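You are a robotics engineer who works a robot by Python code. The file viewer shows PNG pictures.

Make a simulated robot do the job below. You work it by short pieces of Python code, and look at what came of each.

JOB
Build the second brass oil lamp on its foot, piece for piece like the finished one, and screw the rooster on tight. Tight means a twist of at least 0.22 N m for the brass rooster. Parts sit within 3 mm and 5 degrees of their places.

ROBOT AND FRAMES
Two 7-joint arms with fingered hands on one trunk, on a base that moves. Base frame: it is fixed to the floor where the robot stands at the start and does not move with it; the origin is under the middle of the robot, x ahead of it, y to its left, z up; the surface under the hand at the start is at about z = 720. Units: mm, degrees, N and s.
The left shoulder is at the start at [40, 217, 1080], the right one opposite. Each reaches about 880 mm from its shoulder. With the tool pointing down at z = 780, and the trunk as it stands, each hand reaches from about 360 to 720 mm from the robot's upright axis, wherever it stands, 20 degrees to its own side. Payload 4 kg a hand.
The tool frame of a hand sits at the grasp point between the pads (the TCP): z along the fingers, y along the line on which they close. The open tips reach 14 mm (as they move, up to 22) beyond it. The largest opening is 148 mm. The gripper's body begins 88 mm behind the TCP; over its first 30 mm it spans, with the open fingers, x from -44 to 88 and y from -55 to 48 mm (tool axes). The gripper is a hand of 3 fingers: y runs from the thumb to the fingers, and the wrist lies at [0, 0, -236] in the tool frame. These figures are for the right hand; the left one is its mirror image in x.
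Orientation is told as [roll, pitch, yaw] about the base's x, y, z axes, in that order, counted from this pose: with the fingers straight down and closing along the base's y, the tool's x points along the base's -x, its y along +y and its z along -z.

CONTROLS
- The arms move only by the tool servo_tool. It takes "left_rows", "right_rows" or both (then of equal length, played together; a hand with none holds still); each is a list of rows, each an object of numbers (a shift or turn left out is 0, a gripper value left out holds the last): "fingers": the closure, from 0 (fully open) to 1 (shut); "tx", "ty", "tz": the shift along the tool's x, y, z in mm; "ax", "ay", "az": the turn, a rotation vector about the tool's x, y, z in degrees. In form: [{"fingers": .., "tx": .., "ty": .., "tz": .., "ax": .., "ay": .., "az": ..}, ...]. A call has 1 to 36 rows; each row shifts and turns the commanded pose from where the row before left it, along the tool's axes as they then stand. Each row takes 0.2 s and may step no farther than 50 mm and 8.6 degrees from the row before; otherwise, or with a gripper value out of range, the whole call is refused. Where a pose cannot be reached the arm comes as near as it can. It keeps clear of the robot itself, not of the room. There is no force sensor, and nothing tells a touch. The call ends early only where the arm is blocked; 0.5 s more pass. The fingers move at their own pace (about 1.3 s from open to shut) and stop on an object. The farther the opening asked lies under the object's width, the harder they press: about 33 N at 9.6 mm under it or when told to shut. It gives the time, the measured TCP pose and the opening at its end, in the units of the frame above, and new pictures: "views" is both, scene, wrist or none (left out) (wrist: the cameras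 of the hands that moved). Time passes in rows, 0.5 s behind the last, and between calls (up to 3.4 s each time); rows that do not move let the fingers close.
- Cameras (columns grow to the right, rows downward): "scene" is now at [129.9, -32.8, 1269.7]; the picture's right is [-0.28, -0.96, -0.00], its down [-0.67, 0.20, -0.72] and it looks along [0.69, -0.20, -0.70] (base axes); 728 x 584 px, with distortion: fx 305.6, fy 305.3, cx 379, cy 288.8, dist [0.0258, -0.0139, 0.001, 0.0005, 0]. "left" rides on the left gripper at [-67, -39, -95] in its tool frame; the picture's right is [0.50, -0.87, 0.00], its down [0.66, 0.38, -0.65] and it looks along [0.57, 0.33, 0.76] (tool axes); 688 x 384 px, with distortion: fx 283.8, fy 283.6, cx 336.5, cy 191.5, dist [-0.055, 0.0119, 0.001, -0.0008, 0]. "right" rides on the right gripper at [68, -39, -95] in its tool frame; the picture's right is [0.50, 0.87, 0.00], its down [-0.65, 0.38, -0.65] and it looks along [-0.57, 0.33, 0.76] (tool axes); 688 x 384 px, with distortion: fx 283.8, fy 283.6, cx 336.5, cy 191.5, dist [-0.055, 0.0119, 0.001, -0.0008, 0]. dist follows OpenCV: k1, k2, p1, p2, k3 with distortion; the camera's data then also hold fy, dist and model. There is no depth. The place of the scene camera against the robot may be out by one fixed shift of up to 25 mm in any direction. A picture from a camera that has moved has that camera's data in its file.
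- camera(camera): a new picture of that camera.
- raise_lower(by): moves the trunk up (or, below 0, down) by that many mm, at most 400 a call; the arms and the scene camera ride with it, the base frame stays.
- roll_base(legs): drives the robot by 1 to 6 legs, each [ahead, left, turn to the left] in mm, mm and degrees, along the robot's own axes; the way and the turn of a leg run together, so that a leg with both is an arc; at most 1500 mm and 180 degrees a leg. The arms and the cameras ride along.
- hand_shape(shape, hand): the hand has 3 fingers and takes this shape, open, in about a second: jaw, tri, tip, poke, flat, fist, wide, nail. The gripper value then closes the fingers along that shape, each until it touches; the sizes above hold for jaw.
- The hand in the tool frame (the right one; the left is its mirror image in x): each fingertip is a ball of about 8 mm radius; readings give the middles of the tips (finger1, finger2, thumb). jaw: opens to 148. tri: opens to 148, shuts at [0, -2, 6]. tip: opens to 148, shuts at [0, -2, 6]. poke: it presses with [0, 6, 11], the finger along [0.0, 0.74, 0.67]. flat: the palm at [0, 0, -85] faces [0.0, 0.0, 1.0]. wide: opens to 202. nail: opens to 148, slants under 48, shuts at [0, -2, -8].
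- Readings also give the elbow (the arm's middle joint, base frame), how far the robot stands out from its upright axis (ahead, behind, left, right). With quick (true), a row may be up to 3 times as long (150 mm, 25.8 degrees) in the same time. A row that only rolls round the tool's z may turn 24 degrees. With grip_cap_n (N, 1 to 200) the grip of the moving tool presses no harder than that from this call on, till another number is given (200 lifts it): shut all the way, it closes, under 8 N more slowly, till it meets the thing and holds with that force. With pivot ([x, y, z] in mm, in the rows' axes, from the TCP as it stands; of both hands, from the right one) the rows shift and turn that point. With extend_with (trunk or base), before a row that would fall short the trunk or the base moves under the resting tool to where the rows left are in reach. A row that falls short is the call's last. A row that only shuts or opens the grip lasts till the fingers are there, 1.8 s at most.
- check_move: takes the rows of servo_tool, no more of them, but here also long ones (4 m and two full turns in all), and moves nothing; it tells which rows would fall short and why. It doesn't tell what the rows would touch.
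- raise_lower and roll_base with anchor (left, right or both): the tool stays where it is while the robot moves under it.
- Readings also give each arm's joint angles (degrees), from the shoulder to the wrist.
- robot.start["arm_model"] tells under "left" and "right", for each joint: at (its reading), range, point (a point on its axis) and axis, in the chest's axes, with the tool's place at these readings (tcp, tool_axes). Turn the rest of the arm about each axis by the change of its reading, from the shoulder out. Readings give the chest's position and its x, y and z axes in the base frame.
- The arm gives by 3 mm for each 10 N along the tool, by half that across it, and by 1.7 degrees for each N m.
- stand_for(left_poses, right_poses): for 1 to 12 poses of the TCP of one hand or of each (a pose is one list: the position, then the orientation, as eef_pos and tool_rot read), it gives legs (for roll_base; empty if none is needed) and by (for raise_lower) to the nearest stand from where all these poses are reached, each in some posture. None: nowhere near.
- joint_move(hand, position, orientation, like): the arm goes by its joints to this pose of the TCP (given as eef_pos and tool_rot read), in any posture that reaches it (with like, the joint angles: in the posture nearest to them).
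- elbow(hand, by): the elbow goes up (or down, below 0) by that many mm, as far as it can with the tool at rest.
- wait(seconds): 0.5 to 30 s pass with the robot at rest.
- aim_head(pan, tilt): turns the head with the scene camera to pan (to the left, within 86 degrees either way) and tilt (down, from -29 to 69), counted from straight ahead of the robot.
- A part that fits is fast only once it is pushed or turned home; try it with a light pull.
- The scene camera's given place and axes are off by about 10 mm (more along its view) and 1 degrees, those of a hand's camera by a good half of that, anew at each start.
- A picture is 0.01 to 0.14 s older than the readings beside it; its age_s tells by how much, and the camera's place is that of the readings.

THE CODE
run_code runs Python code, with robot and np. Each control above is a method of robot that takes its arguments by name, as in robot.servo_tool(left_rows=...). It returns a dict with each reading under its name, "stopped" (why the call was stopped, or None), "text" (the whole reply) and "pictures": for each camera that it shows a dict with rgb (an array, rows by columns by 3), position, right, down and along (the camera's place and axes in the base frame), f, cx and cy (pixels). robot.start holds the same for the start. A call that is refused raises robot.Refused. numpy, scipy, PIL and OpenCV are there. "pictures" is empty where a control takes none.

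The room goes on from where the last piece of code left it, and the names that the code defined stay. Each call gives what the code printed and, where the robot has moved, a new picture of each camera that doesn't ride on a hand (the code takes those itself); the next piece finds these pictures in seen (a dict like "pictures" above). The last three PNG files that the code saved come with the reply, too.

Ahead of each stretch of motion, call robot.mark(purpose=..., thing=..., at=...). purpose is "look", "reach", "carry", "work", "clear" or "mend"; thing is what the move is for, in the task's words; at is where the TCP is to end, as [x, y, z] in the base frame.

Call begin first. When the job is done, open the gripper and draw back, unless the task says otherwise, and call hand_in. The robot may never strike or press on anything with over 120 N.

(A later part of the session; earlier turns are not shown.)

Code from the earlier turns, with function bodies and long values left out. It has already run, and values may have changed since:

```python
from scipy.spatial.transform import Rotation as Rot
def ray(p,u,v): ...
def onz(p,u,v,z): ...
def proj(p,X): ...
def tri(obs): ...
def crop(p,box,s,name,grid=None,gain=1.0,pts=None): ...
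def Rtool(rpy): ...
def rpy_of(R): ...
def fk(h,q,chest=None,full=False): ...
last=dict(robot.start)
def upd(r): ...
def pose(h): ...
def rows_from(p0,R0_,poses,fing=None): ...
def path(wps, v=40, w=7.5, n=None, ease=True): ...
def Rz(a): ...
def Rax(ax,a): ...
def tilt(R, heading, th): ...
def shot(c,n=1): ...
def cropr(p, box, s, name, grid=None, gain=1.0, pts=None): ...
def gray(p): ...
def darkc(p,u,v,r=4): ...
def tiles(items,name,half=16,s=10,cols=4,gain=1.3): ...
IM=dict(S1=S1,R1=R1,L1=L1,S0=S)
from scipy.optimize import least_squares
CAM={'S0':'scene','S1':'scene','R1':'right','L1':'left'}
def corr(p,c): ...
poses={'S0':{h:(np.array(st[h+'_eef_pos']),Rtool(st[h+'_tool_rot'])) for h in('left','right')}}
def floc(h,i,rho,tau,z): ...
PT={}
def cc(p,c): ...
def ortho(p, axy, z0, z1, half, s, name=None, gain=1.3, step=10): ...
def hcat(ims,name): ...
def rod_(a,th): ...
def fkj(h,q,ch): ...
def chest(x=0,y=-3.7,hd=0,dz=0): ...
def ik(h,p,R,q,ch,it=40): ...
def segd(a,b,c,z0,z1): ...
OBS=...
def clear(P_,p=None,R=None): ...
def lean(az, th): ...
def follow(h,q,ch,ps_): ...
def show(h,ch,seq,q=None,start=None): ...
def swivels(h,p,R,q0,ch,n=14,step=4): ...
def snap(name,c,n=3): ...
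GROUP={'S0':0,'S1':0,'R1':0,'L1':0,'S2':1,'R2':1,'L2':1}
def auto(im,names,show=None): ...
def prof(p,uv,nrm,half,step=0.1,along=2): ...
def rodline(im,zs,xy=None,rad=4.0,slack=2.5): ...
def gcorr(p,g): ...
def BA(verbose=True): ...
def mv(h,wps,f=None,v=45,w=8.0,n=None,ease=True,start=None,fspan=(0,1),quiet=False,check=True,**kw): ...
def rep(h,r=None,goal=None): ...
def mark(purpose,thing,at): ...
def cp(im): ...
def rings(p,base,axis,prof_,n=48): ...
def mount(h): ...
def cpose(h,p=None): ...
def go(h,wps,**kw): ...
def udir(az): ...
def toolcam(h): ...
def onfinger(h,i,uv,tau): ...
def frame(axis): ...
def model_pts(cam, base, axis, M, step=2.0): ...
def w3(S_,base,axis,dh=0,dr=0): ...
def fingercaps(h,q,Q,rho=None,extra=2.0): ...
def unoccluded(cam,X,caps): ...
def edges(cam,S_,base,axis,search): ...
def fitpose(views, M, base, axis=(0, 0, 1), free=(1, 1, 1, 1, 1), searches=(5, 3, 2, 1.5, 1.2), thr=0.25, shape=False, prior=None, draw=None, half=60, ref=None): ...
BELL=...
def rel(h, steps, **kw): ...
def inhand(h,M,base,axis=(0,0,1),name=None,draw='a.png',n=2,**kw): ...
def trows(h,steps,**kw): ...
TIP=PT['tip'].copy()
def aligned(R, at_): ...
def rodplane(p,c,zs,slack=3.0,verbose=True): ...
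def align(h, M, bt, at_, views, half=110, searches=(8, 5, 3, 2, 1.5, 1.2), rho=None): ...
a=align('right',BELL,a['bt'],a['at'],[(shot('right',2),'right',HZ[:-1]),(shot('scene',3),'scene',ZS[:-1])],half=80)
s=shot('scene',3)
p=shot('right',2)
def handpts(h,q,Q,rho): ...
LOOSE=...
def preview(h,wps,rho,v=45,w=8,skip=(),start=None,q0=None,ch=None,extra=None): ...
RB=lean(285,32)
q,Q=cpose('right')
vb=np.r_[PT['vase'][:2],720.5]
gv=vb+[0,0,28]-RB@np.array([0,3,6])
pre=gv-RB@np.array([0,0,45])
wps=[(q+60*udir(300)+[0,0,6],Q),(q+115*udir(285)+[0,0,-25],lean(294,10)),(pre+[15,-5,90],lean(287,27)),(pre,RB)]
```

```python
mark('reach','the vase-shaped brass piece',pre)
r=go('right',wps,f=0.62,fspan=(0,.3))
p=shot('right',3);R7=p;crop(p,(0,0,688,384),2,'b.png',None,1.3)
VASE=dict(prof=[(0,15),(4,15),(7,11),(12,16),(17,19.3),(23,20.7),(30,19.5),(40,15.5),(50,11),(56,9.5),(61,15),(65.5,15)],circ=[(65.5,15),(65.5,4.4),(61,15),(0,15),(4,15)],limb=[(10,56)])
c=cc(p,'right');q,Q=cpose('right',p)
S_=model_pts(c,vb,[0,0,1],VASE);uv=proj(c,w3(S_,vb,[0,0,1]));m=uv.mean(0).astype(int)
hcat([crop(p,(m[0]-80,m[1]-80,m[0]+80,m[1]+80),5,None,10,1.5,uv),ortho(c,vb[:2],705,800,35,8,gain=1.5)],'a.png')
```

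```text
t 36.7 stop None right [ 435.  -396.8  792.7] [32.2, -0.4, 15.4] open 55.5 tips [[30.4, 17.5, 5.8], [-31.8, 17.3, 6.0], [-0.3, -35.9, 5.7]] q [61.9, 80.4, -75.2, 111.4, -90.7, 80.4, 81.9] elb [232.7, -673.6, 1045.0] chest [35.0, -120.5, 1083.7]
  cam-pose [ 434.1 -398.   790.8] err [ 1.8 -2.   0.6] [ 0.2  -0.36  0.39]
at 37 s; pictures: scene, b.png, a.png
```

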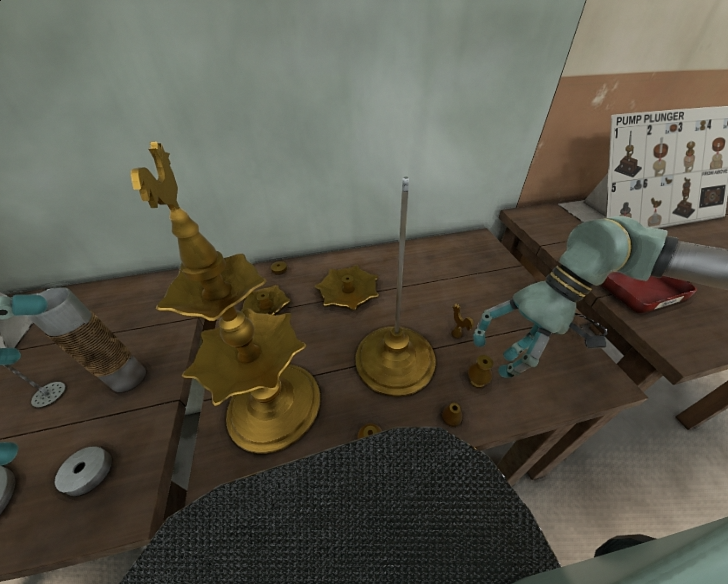

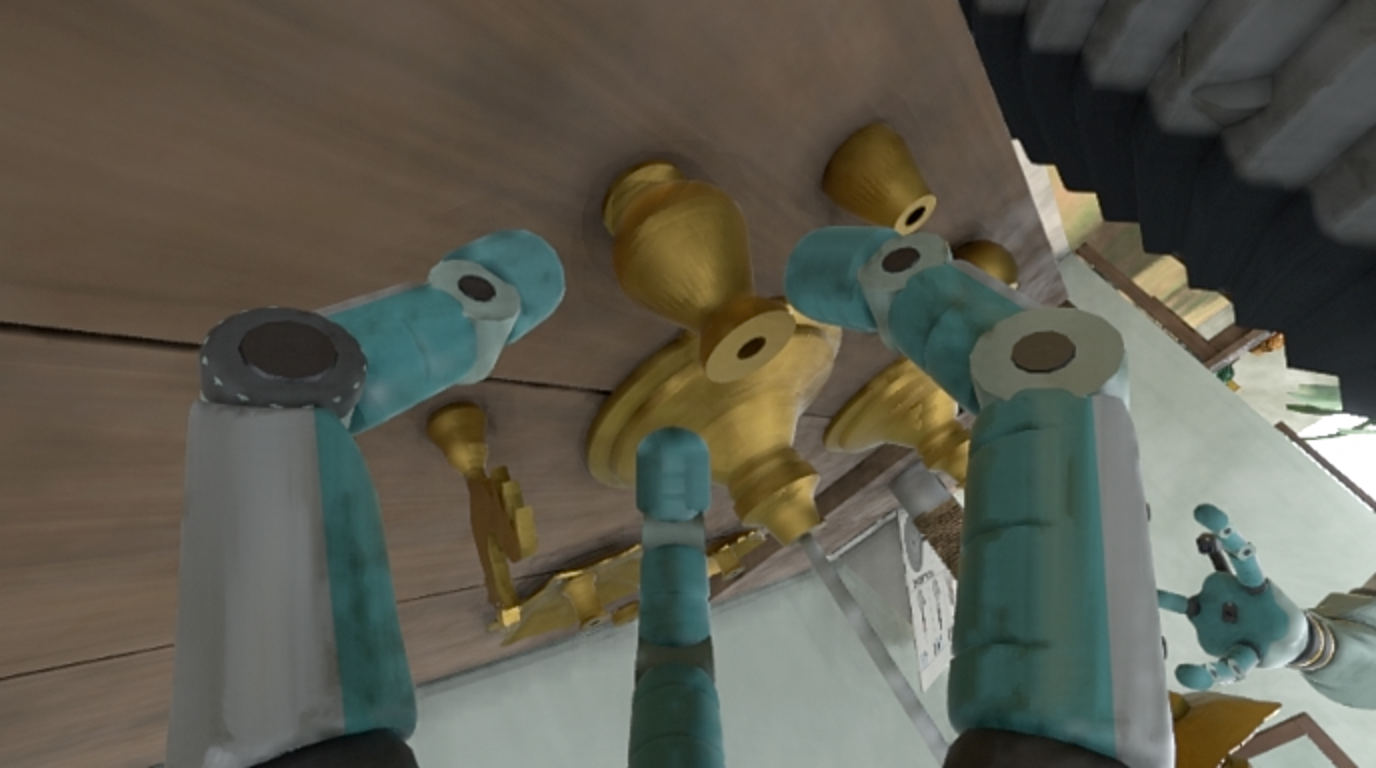

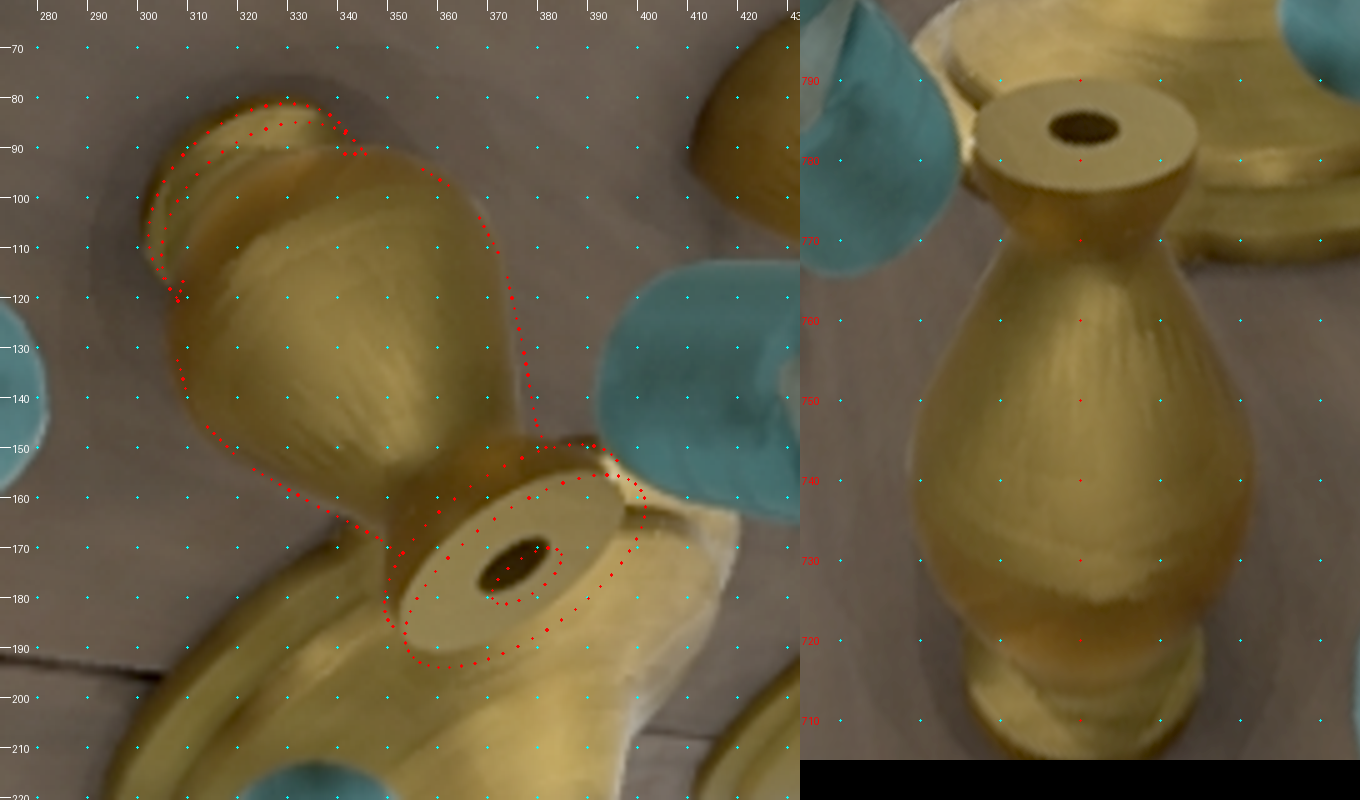

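```python
def fitprof(views,M,base,axis=(0,0,1),searches=(4,3,2,1.5),fixed=(),smooth=0.15):
    M={k:list(v) for k,v in M.items()}
    for se in searches:
        pr=np.array(M['prof'],float);dat=[]
        for cam,caps in views:
            S_=model_pts(cam,base,axis,M,step=1.0);S_=S_[S_[:,4]<0];S_=S_[unoccluded(cam,w3(S_,base,axis),caps)];e,n,s_=edges(cam,S_,base,axis,se);k=s_>0.15;dat.append((cam,S_[k],e[k],n[k]))
        cs=set(tuple(x) for x in M['circ']);w=np.array([100 if tuple(x) in cs else 0.5 for x in M['prof']])
        def res(x): return np.concatenate([((proj(cam,w3(S_,base,axis,0,np.interp(S_[:,0],pr[:,0],x)))-e)*n).sum(1)/0.3 for cam,S_,e,n in dat]+[x*w,np.diff(x,2)/smooth/5])
        x=least_squares(res,np.zeros(len(pr)),loss='soft_l1').x
        M['prof']=[p_ if tuple(p_) in cs else (p_[0],round(float(p_[1]+d),2)) for p_,d in zip(M['prof'],x)]
    return M
def rnd(M): return {k:[tuple(round(float(y),2) for y in x) for x in v] for k,v in M.items()}
VASE=dict(prof=[(0,15),(2.5,15),(7,11),(12,16),(16,18.6),(20,20),(24,20.4),(29,19.7),(34,18),(40,15.2),(46,12.4),(52,9.8),(55,9.2),(63,13.8),(65,13.8)],circ=[(65,13.8),(65,4.4),(0,15),(2.5,15)],limb=[])
caps=fingercaps('right',q,Q)
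f=fitpose([(c,caps)],VASE,vb+[0,0,-1],free=(1,1,1,0,0),shape=True,searches=(4,3,2,1.5,1.2));print(f)
VASE=f['M'];VASE['limb']=[(10,63)];VASE=rnd(fitprof([(c,caps)],VASE,f['base']));print(VASE)
f=inhand('right',VASE,f['base'],free=(1,1,1,0,0),half=90)
```

```text
{'base': array([ 425.08219739, -367.36984189,  718.88664794]), 'axis': array([0., 0., 1.]), 'M': {'prof': [(np.float64(1.5767451566484831), np.float64(15.043381047119121)), (np.float64(1.5776122334901173), np.float64(15.046377829361964)), (7, 11), (12, 16), (16, 18.6), (20, 20), (24, 20.4), (29, 19.7), (34, 18), (40, 15.2), (46, 12.4), (52, 9.8), (55, 9.2), (63, 13.8), (np.float64(64.99998293437983), np.float64(14.249139731139))], 'circ': [(np.float64(64.99998293437983), np.float64(14.249139731139)), (np.float64(65.06254610370074), np.float64(4.312847463162323)), (np.float64(1.5767451566484831), np.float64(15.043381047119121)), (np.float64(1.5776122334901173), np.float64(15.046377829361964))], 'limb': []}, 'sd': array([0.37758608, 1.4503044 , 0.73978487]), 'rms': 0.09432990346010983, 'n': [101]}
{'prof': [(1.58, 15.04), (1.58, 15.05), (7.0, 11.29), (12.0, 16.53), (16.0, 18.92), (20.0, 20.18), (24.0, 21.52), (29.0, 20.42), (34.0, 17.74), (40.0, 14.75), (46.0, 11.95), (52.0, 8.33), (55.0, 10.61), (63.0, 12.96), (65.0, 14.25)], 'circ': [(65.0, 14.25), (65.06, 4.31), (1.58, 15.04), (1.58, 15.05)], 'limb': [(10.0, 63.0)]}
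base [ 425.09 -367.39  718.9 ] tilt [0. 0.] in tool [  1.05 -11.13  77.84] [-0.007   0.5314 -0.8471] sd [0.03 0.09 0.07] rms 0.10 [162]
at 37 s; pictures: a.png
```

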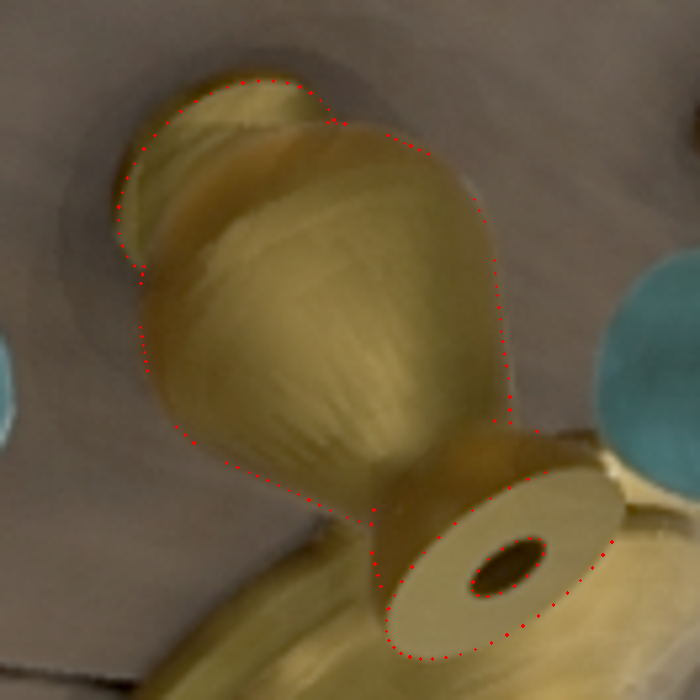

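```python
VASE=dict(prof=[(-0.5,15),(1.6,15.04),(7,11.3),(12,16.5),(16,18.9),(20,20.4),(24,21.2),(29,20.3),(34,17.8),(40,14.8),(46,11.9),(52,9.0),(55,9.4),(63,13.5),(65,14.25)],circ=[(65,14.25),(65,4.35),(1.6,15.04)],limb=[(10,63)])
d=f['bt']+30.3*f['at']-[0,3.5,6];q,Q=cpose('right');mark('reach','the vase-shaped brass piece',q+Q@d)
r=trows('right',[(d*.25,0.65),(d*.4,None),(d*.25,None),(d*.1,None)])
q,Q=cpose('right');f=inhand('right',VASE,q+Q@(f['bt']-d),free=(1,1,1,0,0),half=100,searches=(8,5,3,2,1.5,1.2))
print(f['bt']+30.3*f['at'])
```

```text
t 38.0 stop None right [ 427.3 -373.1  752.3] [32.0, -0.3, 15.4] open 50.7 tips [[29.3, 17.2, 6.5], [-28.8, 17.5, 5.6], [0.2, -33.9, 6.1]] q [60.6, 77.2, -80.8, 113.0, -92.1, 71.5, 87.6] elb [247.4, -659.4, 1029.3] chest [35.0, -120.4, 1083.9]
base [ 425.28 -366.49  719.51] tilt [0. 0.] in tool [  0.19 -12.71  29.75] [-0.0081  0.5299 -0.848 ] sd [0.04 0.08 0.03] rms 0.21 [142]
[-0.05455485  3.34364201  4.05926537]
at 38 s; pictures: scene, a.png
```

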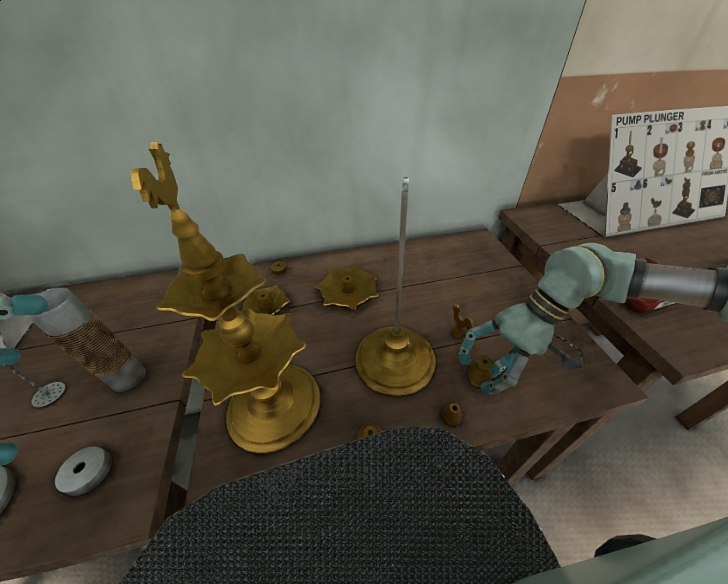

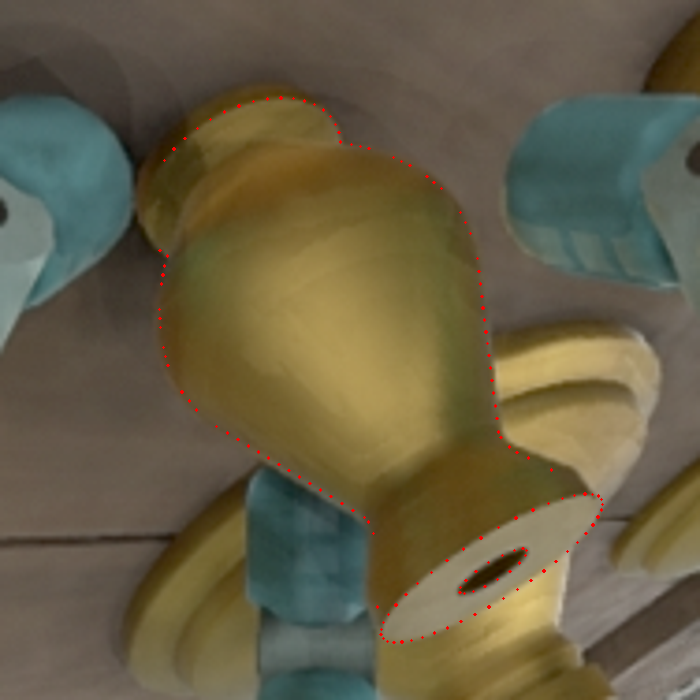

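```python
r=trows('right',[([0,0,0],1.0)],grip_cap_n=7)
r=trows('right',[([0,0,0],1.0),([0,0,0],None)],grip_cap_n=22)
q,Q=cpose('right');f=inhand('right',VASE,q+Q@f['bt'],half=100,searches=(6,4,3,2,1.5,1.2))
```

```text
t 39.0 stop None right [ 427.7 -372.9  752.3] [32.0, -0.5, 15.3] open 37.1 tips [[24.1, 13.0, 5.5], [-22.2, 13.3, 6.5], [-0.4, -25.0, 5.2]] q [60.6, 77.2, -80.8, 113.0, -92.1, 71.5, 87.6] elb [247.4, -659.4, 1029.3] chest [35.1, -120.4, 1083.8]
t 39.7 stop None right [ 427.5 -372.9  751.9] [32.0, -0.5, 15.4] open 36.9 tips [[22.1, 12.4, 4.1], [-22.1, 11.7, 4.9], [0.0, -23.5, 5.4]] q [60.5, 77.2, -80.8, 113.0, -92.1, 71.4, 87.6] elb [247.4, -659.4, 1029.3] chest [35.1, -120.4, 1083.8]
base [ 425.28 -366.6   719.67] tilt [ 0.06 -0.04] in tool [  0.45 -12.7   29.15] [-0.0085  0.5298 -0.8481] sd [0.06 0.12 0.04 0.08 0.1 ] rms 0.24 [126]
at 40 s; pictures: scene, a.png
```

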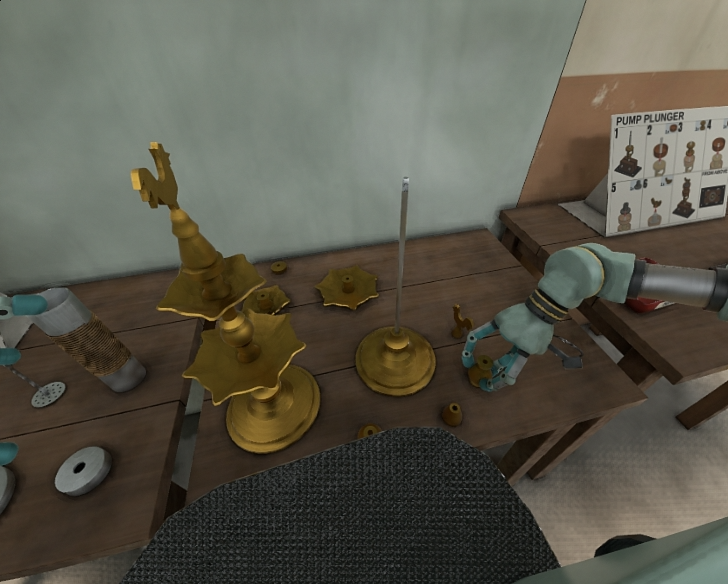

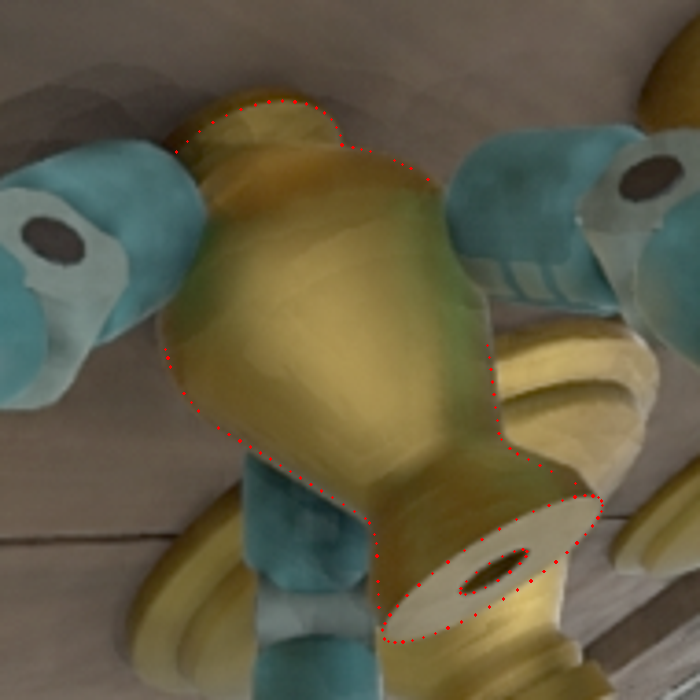

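```python
q,Q=cpose('right');mark('carry','the vase-shaped brass piece',q+[0,0,18])
r=rel('right',[([0,0,4],None),([0,0,7],None),([0,0,7],None)])
q,Q=cpose('right');f=inhand('right',VASE,q+Q@f['bt'],half=100,searches=(8,6,4,3,2,1.5,1.2))
```

```text
t 40.8 stop None right [ 426.8 -370.6  768.9] [32.0, -0.4, 15.3] open 36.8 tips [[22.1, 12.4, 4.1], [-21.7, 12.2, 4.9], [0.0, -23.5, 5.4]] q [62.1, 78.0, -79.7, 114.4, -92.2, 73.8, 88.3] elb [245.2, -664.3, 1033.0] chest [35.3, -120.6, 1083.8]
  cam-pose [ 427.4 -371.5  767.8] moved [ 0.7 -0.4 16.7]
base [ 426.14 -367.5   736.16] tilt [-0.43  0.26] in tool [  0.4  -13.22  29.06] [-0.0016  0.5349 -0.8449] sd [0.07 0.15 0.05 0.08 0.1 ] rms 0.26 [126]
at 41 s; pictures: scene, a.png
```

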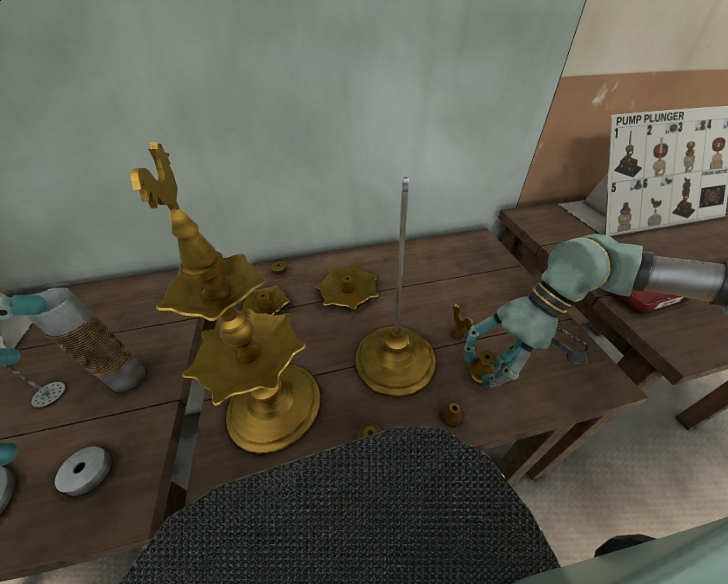

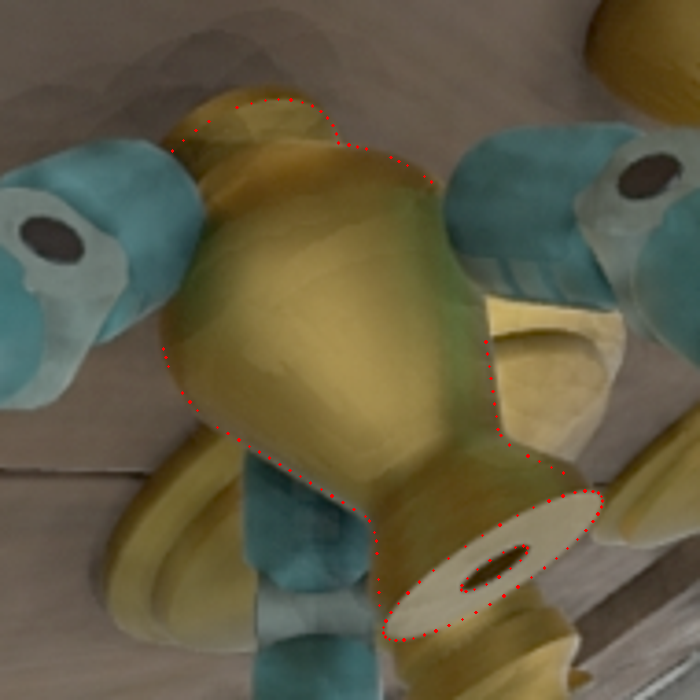

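```python
def rodplane(p,c,zs,slack=3.0,verbose=True,slean=0.15):
    IM['_t']=p;CAM['_t']=c;cam=cc(p,c);xy=PT['tip'][:2].copy()
    if c!='scene': slack=max(slack,2.0*cam['f']/np.linalg.norm(np.r_[xy,max(zs)]-cam['position']))
    for it in range(2):
        o=rodline('_t',zs,xy=xy,slack=slack if it==0 else 1.5)
        d=xy-cam['position'][:2];d/=np.linalg.norm(d);e=np.array([-d[1],d[0],0]);dd=np.r_[d,0];lat=[]
        for z,uv,_,w in o:
            o_,r_=ray(cam,*uv);X=o_+r_*((np.r_[xy,0]-o_)@dd)/(r_@dd);lat.append((X[2],(X-np.r_[xy,0])@e,np.linalg.norm(X-o_)/cam['f']*0.2))
        lat=np.array(lat)
        co=least_squares(lambda x:np.r_[(lat[:,1]-x[1]-np.radians(x[0])*(lat[:,0]-1103))/lat[:,2],x[0]/slean],[0,np.median(lat[:,1])],loss='cauchy').x;co[0]=np.radians(co[0]);rs=lat[:,1]-np.polyval(co,lat[:,0]-1103)
        if it==0: xy=xy+e[:2]*np.median(lat[:,1])
    P0=np.r_[xy,1103]+e*co[1];ax=np.array([0,0,1])+e*co[0];n=np.cross(ax,P0-cam['position']);n/=np.linalg.norm(n)
    if n@e<0:n=-n
    if verbose: print('  rod',c,'at tip',P0[:2].round(2),'lean %.2f'%np.degrees(co[0]),'res',rs.round(2))
    return P0,ax,n,cam
ZS=[985,995,1005,1015,1025,1035,1045,1055,1065,1075]
bt,at_=f['bt'],f['at'];Rg=aligned(RB,at_);pt=TIP+[0,0,12]-Rg@bt;print(pt)
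wps=[([440,-345,950],Rg),([470,-285,1125],Rg),([488,-245,pt[2]+4],Rg),(pt,Rg)]
preview('right',wps,25,extra=[(bt+at_*h_,r_) for h_,r_ in((10,17),(24,21))],skip=['vase']);
mark('carry','the vase-shaped brass piece',pt)
r=go('right',wps,v=42)
p=shot('right',3);crop(p,(0,0,688,384),2,'b.png',None,1.3)
HB=[990,1010,1030,1040,1050,1060,1070,1080]
a=align('right',VASE,bt,at_,[(p,'right',HB),(shot('scene',3),'scene',ZS)],half=100)
```

```text
[ 499.72075143 -224.60642679 1147.10011728]
0 [ 428. -370.  788.] hand {'rooster': 43} low 749 arm {} q [ 64  78 -79 115 -92  77  89] e0
1 [ 430. -366.  830.] hand {} low 791 arm {} q [ 69  79 -76 117 -92  83  90] e0
2 [ 433. -360.  871.] hand {} low 832 arm {} q [ 74  78 -74 117 -91  90  92] e0
3 [ 436. -353.  911.] hand {} low 872 arm {} q [ 79  77 -71 117 -91  96  93] e0
4 [ 440. -345.  952.] hand {} low 913 arm {} q [ 84  74 -69 115 -91 103  95] e0
5 [ 445. -336.  992.] hand {} low 953 arm {} q [ 89  71 -67 113 -91 109  96] e0
6 [ 450. -326. 1032.] hand {} low 993 arm {} q [ 94  68 -66 110 -91 114  97] e0
7 [ 456. -313. 1071.] hand {} low 1032 arm {} q [ 99  63 -66 106 -92 120  97] e0
8 [ 465. -296. 1108.] hand {} low 1069 arm {} q [104  58 -66 100 -93 124  98] e0
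9 [ 476. -271. 1139.] hand {'rod': 35} low 1100 arm {} q [108  52 -66  95 -94 126  98] e0
10 [ 493. -237. 1151.] hand {'rod': 12} low 1111 arm {} q [109  46 -67  90 -96 125 100] e0
11 [ 500. -225. 1147.] hand {'rod': 6} low 1108 arm {} q [108  44 -67  89 -96 124 100] e0
t 44.6 stop None right [ 498.4 -222.1 1145.6] [32.4, -0.1, 14.8] open 36.5 tips [[22.1, 12.4, 4.1], [-21.7, 12.2, 4.9], [0.0, -23.5, 5.4]] q [107.5, 44.8, -66.0, 90.5, -96.0, 123.9, 102.1] elb [395.9, -529.9, 1177.4] chest [37.2, -119.0, 1083.9]
  cam-pose [ 498.1 -221.7 1146.4] err [-1.7  2.9 -0.7] [-0.01  0.09 -0.27]
  rod right at tip [ 497.08 -219.97] lean -0.11 res [ 0.06  0.45 -0.03 -0.17  0.45  0.    0.76 -0.35]
   right base [ 496.66 -217.37 1114.33] tilt [0.58 0.56] lat 1.41 lat tilt -0.21 n [-0.92  0.38  0.  ] rms 0.17 [124]
  rod scene at tip [ 498.16 -220.85] lean 0.00 res [-0.22 -0.22 -0.07  0.21 -0.07  0.07  0.    0.    0.26  0.13]
   scene base [ 488.8  -217.52 1115.71] tilt [0.94 0.32] lat 0.91 lat tilt 0.54 n [ 0.25  0.97 -0.  ] rms 0.29 [121]
offset from rod [-1.02  1.2 ] tilt [0.42 0.45] in tool [  0.24 -13.34  29.57] [-0.0123  0.5408 -0.8411]
at 45 s; pictures: scene, b.png, _v.png, a.png
```

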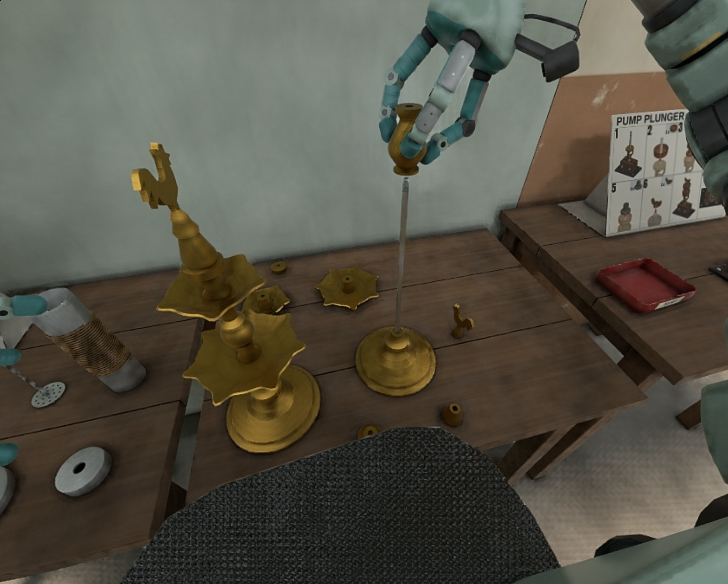

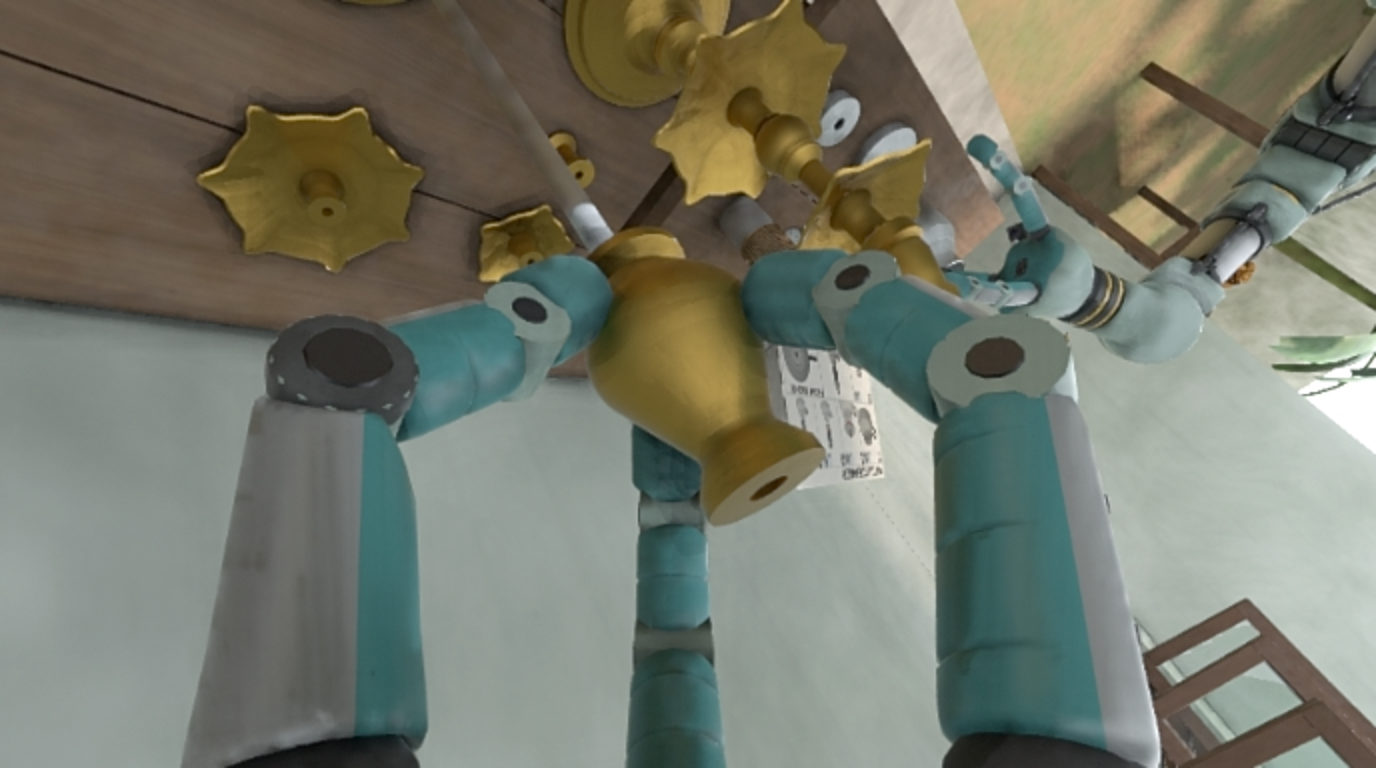

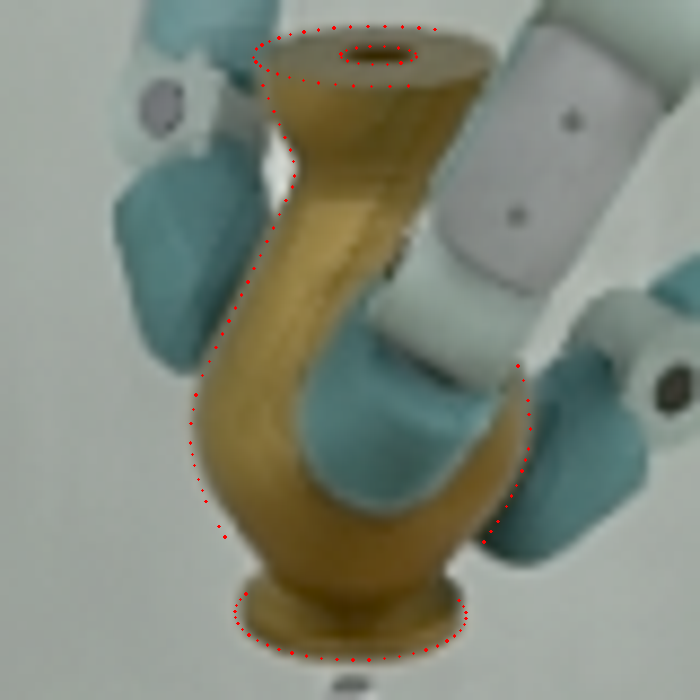

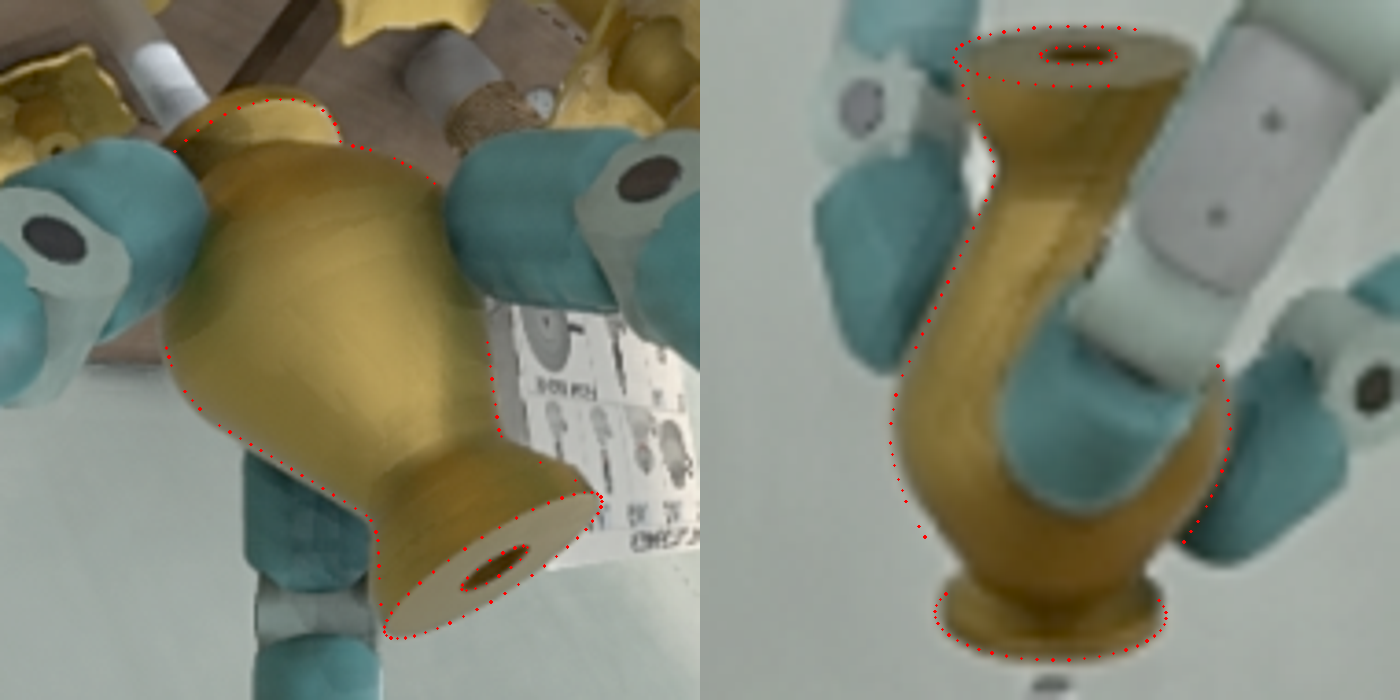

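```python
def fix(h,a,dzs,ktilt=0.8,koff=1.0,thing=None,**kw):
    q,Q=a['pose'];ax=np.r_[np.radians(a['tilt'])*ktilt,1];R=Rot.from_rotvec(np.cross(ax,[0,0,1])).as_matrix()@Q
    b=q+Q@a['bt']-np.r_[a['off'],0]*koff;ps=[(b+[0,0,z]-R@a['bt'],R) for z in np.cumsum(dzs)]
    if thing: mark('carry',thing,ps[-1][0])
    r=upd(robot.servo_tool(**{h+'_rows':rows_from(q,Q,ps)},**kw));rep(h,r);return r
fix('right',a,[-6],thing='the vase-shaped brass piece')
a=align('right',VASE,a['bt'],a['at'],[(shot('right',3),'right',HB),(shot('scene',3),'scene',ZS)],half=100)
```

```text
t 45.4 stop None right [ 499.8 -225.6 1141.2] [32.4, -0.1, 14.8] open 36.5 tips [[22.1, 12.4, 4.1], [-21.7, 12.2, 4.9], [0.0, -23.5, 5.4]] q [106.9, 45.3, -65.9, 91.2, -95.9, 123.4, 102.2] elb [394.0, -531.5, 1172.0] chest [37.3, -119.0, 1083.9]
  rod right at tip [ 497.95 -220.35] lean -0.00 res [ 0.07 -0.    0.07 -0.   -0.49 -0.12  0.55 -0.4 ]
   right base [ 497.48 -220.72 1107.76] tilt [0.53 0.56] lat 0.29 lat tilt -0.29 n [-0.93  0.38  0.  ] rms 0.15 [125]
  rod scene at tip [ 498.19 -220.73] lean 0.00 res [-0.29 -0.36 -0.07  1.25 -0.21  0.    0.    0.    0.26  0.13]
   scene base [ 488.96 -219.39 1110.86] tilt [0.9  0.16] lat -0.99 lat tilt 0.38 n [ 0.25  0.97 -0.  ] rms 0.30 [119]
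offset from rod [-0.65 -0.85] tilt [0.42 0.28] in tool [  0.23 -13.3   29.61] [-0.0127  0.5406 -0.8412]
at 45 s; pictures: scene, _v.png, a.png
```

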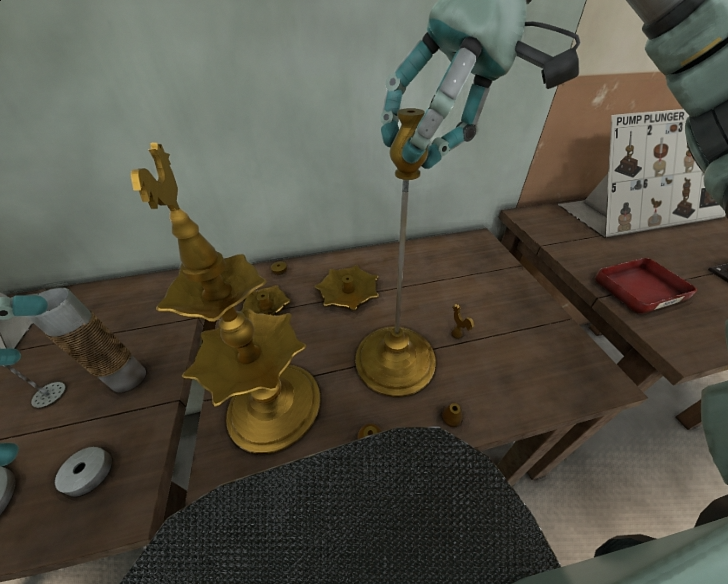

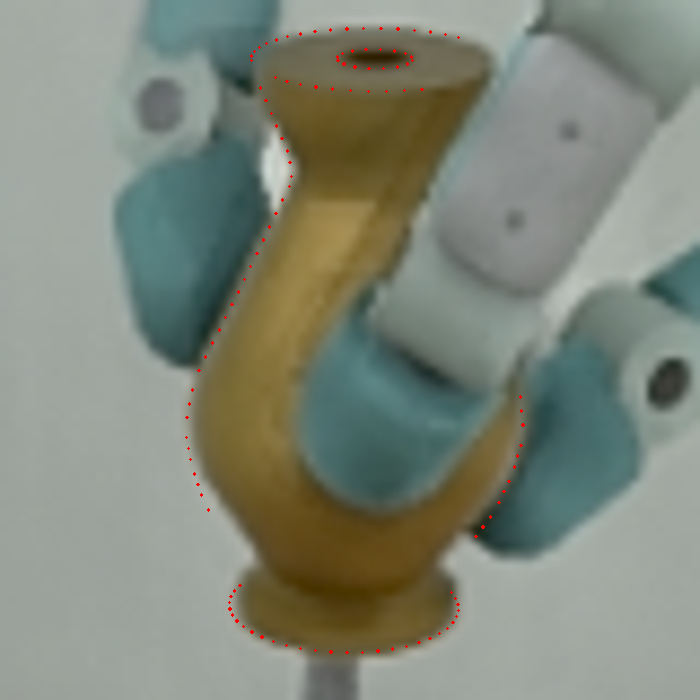

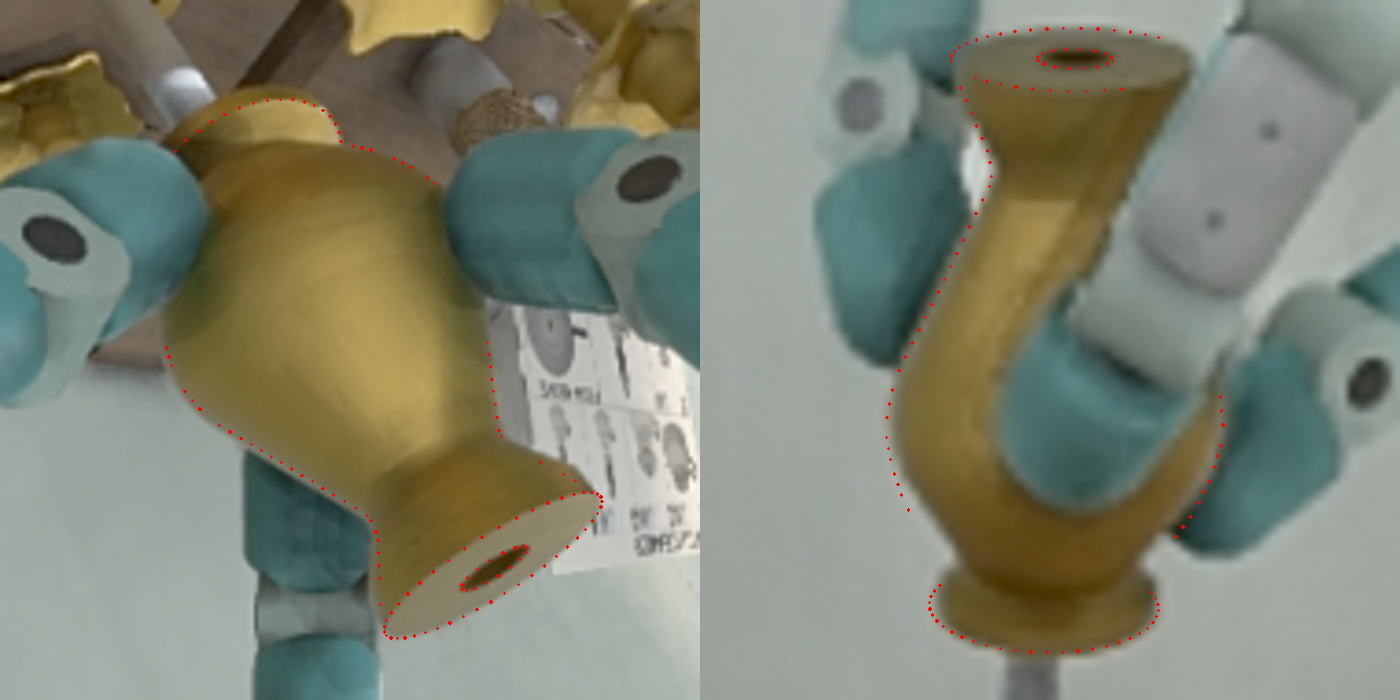

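```python
a['off']=np.array([-0.65,-1.0])
fix('right',a,[-2,-3,-4,-6],ktilt=0,thing='the vase-shaped brass piece')
a=align('right',VASE,a['bt'],a['at'],[(shot('right',3),'right',[980,1000,1020,1030,1040,1050,1060]),(shot('scene',3),'scene',ZS[:-1])],half=100)
```

```text
t 46.7 stop None right [ 501.  -225.5 1125.6] [32.4, 0.0, 14.8] open 36.5 tips [[22.1, 12.4, 4.1], [-21.7, 12.2, 4.9], [0.0, -23.5, 5.4]] q [104.8, 46.1, -65.7, 92.7, -95.9, 121.7, 102.7] elb [393.2, -535.5, 1164.3] chest [36.9, -118.7, 1083.9]
  rod right at tip [ 497.92 -220.34] lean -0.00 res [ 0.11  0.47 -0.13  0.06 -0.18 -0.15  0.  ]
   right base [ 499.79 -218.75 1093.84] tilt [0.98 0.2 ] lat -1.18 lat tilt -0.85 n [-0.93  0.36  0.  ] rms 0.14 [126]
  rod scene at tip [ 498.17 -220.79] lean 0.00 res [-0.88 -0.5  -0.21  0.35  0.    0.07 -0.07  0.13  0.13]
   scene base [ 491.59 -219.85 1096.24] tilt [1.26 0.28] lat -0.72 lat tilt 0.59 n [ 0.25  0.97 -0.  ] rms 0.29 [122]
offset from rod [ 0.9  -0.97] tilt [1.04 0.34] in tool [  0.37 -13.03  29.72] [-0.0162  0.5356 -0.8443]
at 47 s; pictures: scene, _v.png, a.png
```

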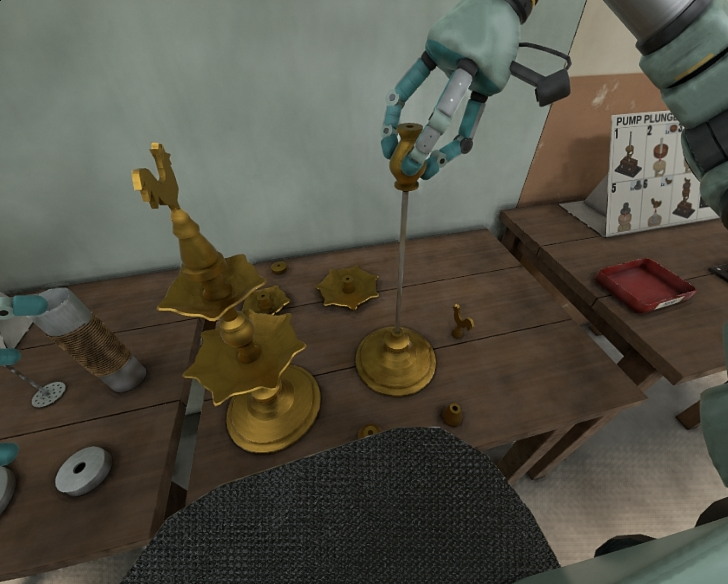

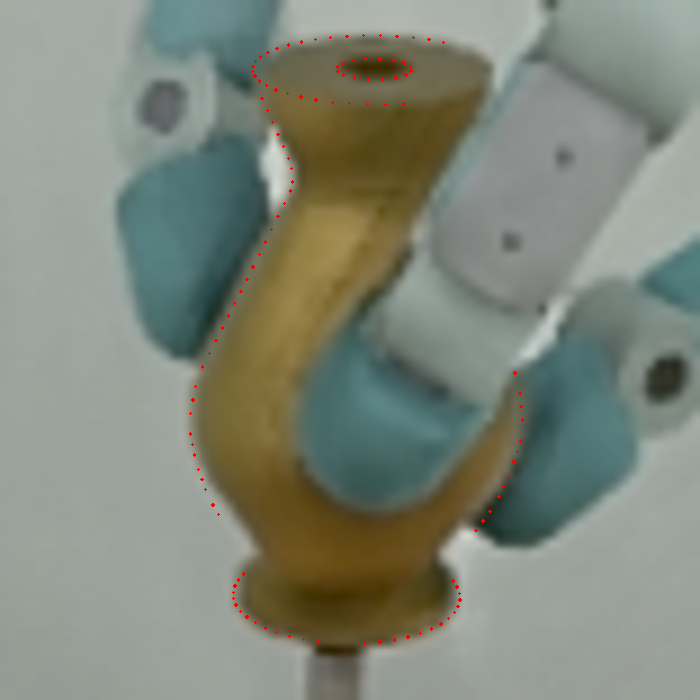

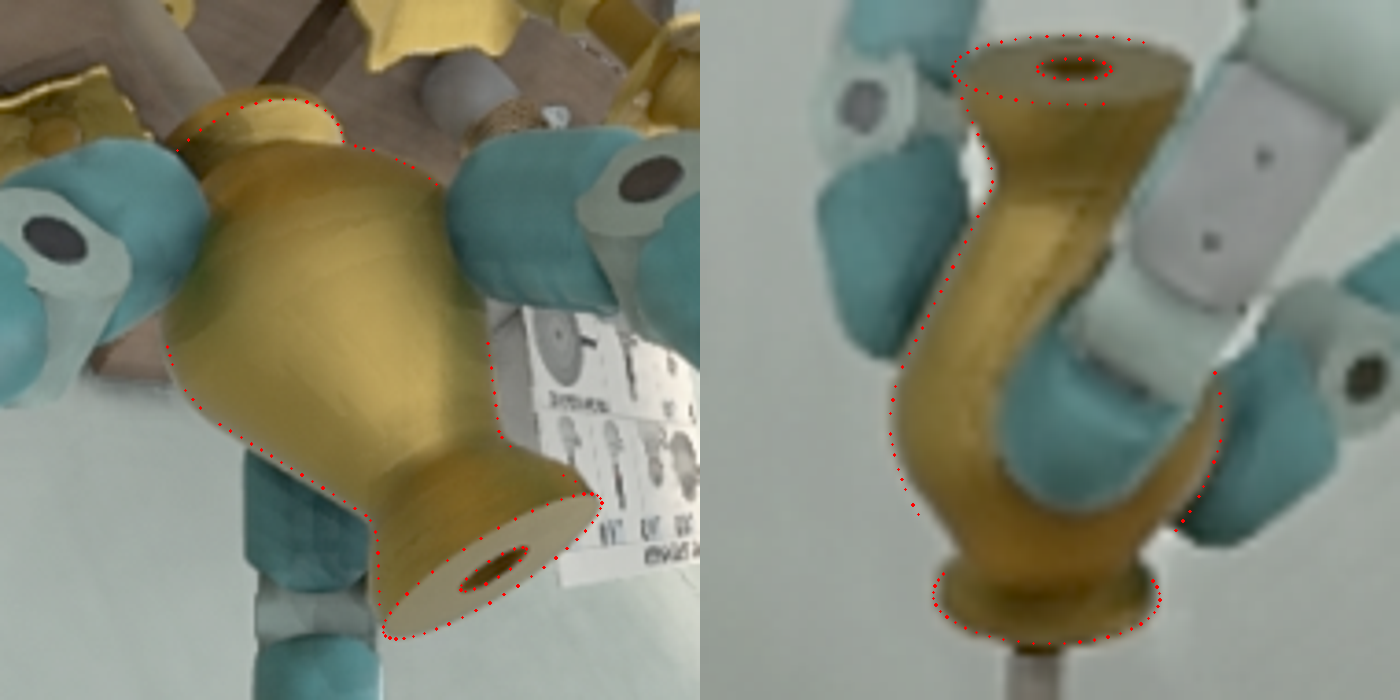

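```python
fix('right',a,[-6,-12,-20,-25,-25,-20,-10],ktilt=0.6,thing='the vase-shaped brass piece')
s=shot('scene',3);crop(s,(350,130,510,300),6,'b.png',10,1.2)
p=shot('right',2);crop(p,(0,0,688,384),2,'c.png',None,1.3)
a=align('right',VASE,a['bt'],a['at'],[(p,'right',[870,890,910,920,930,940]),(s,'scene',[860,880,900,920,940,1060,1070,1080])],half=100)
print([ (z,(a['bt']+a['at']*(z-a['bt'][2])/a['at'][2]).round(1)) for z in(-85,-95)])
```

```text
t 49.3 stop None right [ 500.2 -224.5 1008.4] [32.6, -0.6, 14.8] open 36.6 tips [[20.9, 11.8, 4.5], [-21.7, 12.2, 4.9], [-0.3, -24.9, 5.6]] q [88.9, 51.4, -64.3, 105.3, -97.3, 106.8, 108.1] elb [385.9, -561.2, 1090.4] chest [36.9, -119.1, 1083.9]
  rod right at tip [ 498.07 -220.4 ] lean 0.01 res [-0.13  0.47  0.04  0.01  0.51 -0.05]
   right base [ 499.35 -218.81  976.34] tilt [-0.08  0.58] lat -0.57 lat tilt 0.28 n [-0.93  0.37 -0.  ] rms 0.20 [120]
  rod scene at tip [ 498.24 -220.51] lean -0.06 res [ 0.12  0.04 -0.53  0.22 -1.89 -0.33 -0.06  0.2 ]
   scene base [ 505.22 -222.89  971.12] tilt [0.58 0.63] lat -0.73 lat tilt 0.81 n [0.25 0.97 0.  ] rms 0.20 [101]
offset from rod [ 0.29 -0.83] tilt [0.03 0.83] in tool [  0.53 -13.7   29.79] [-0.0126  0.5457 -0.8379]
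[(-85, array([ -1.2,  61.1, -85. ])), (-95, array([ -1.3,  67.6, -95. ]))]
at 49 s; pictures: scene, c.png, _v.png, a.png
```

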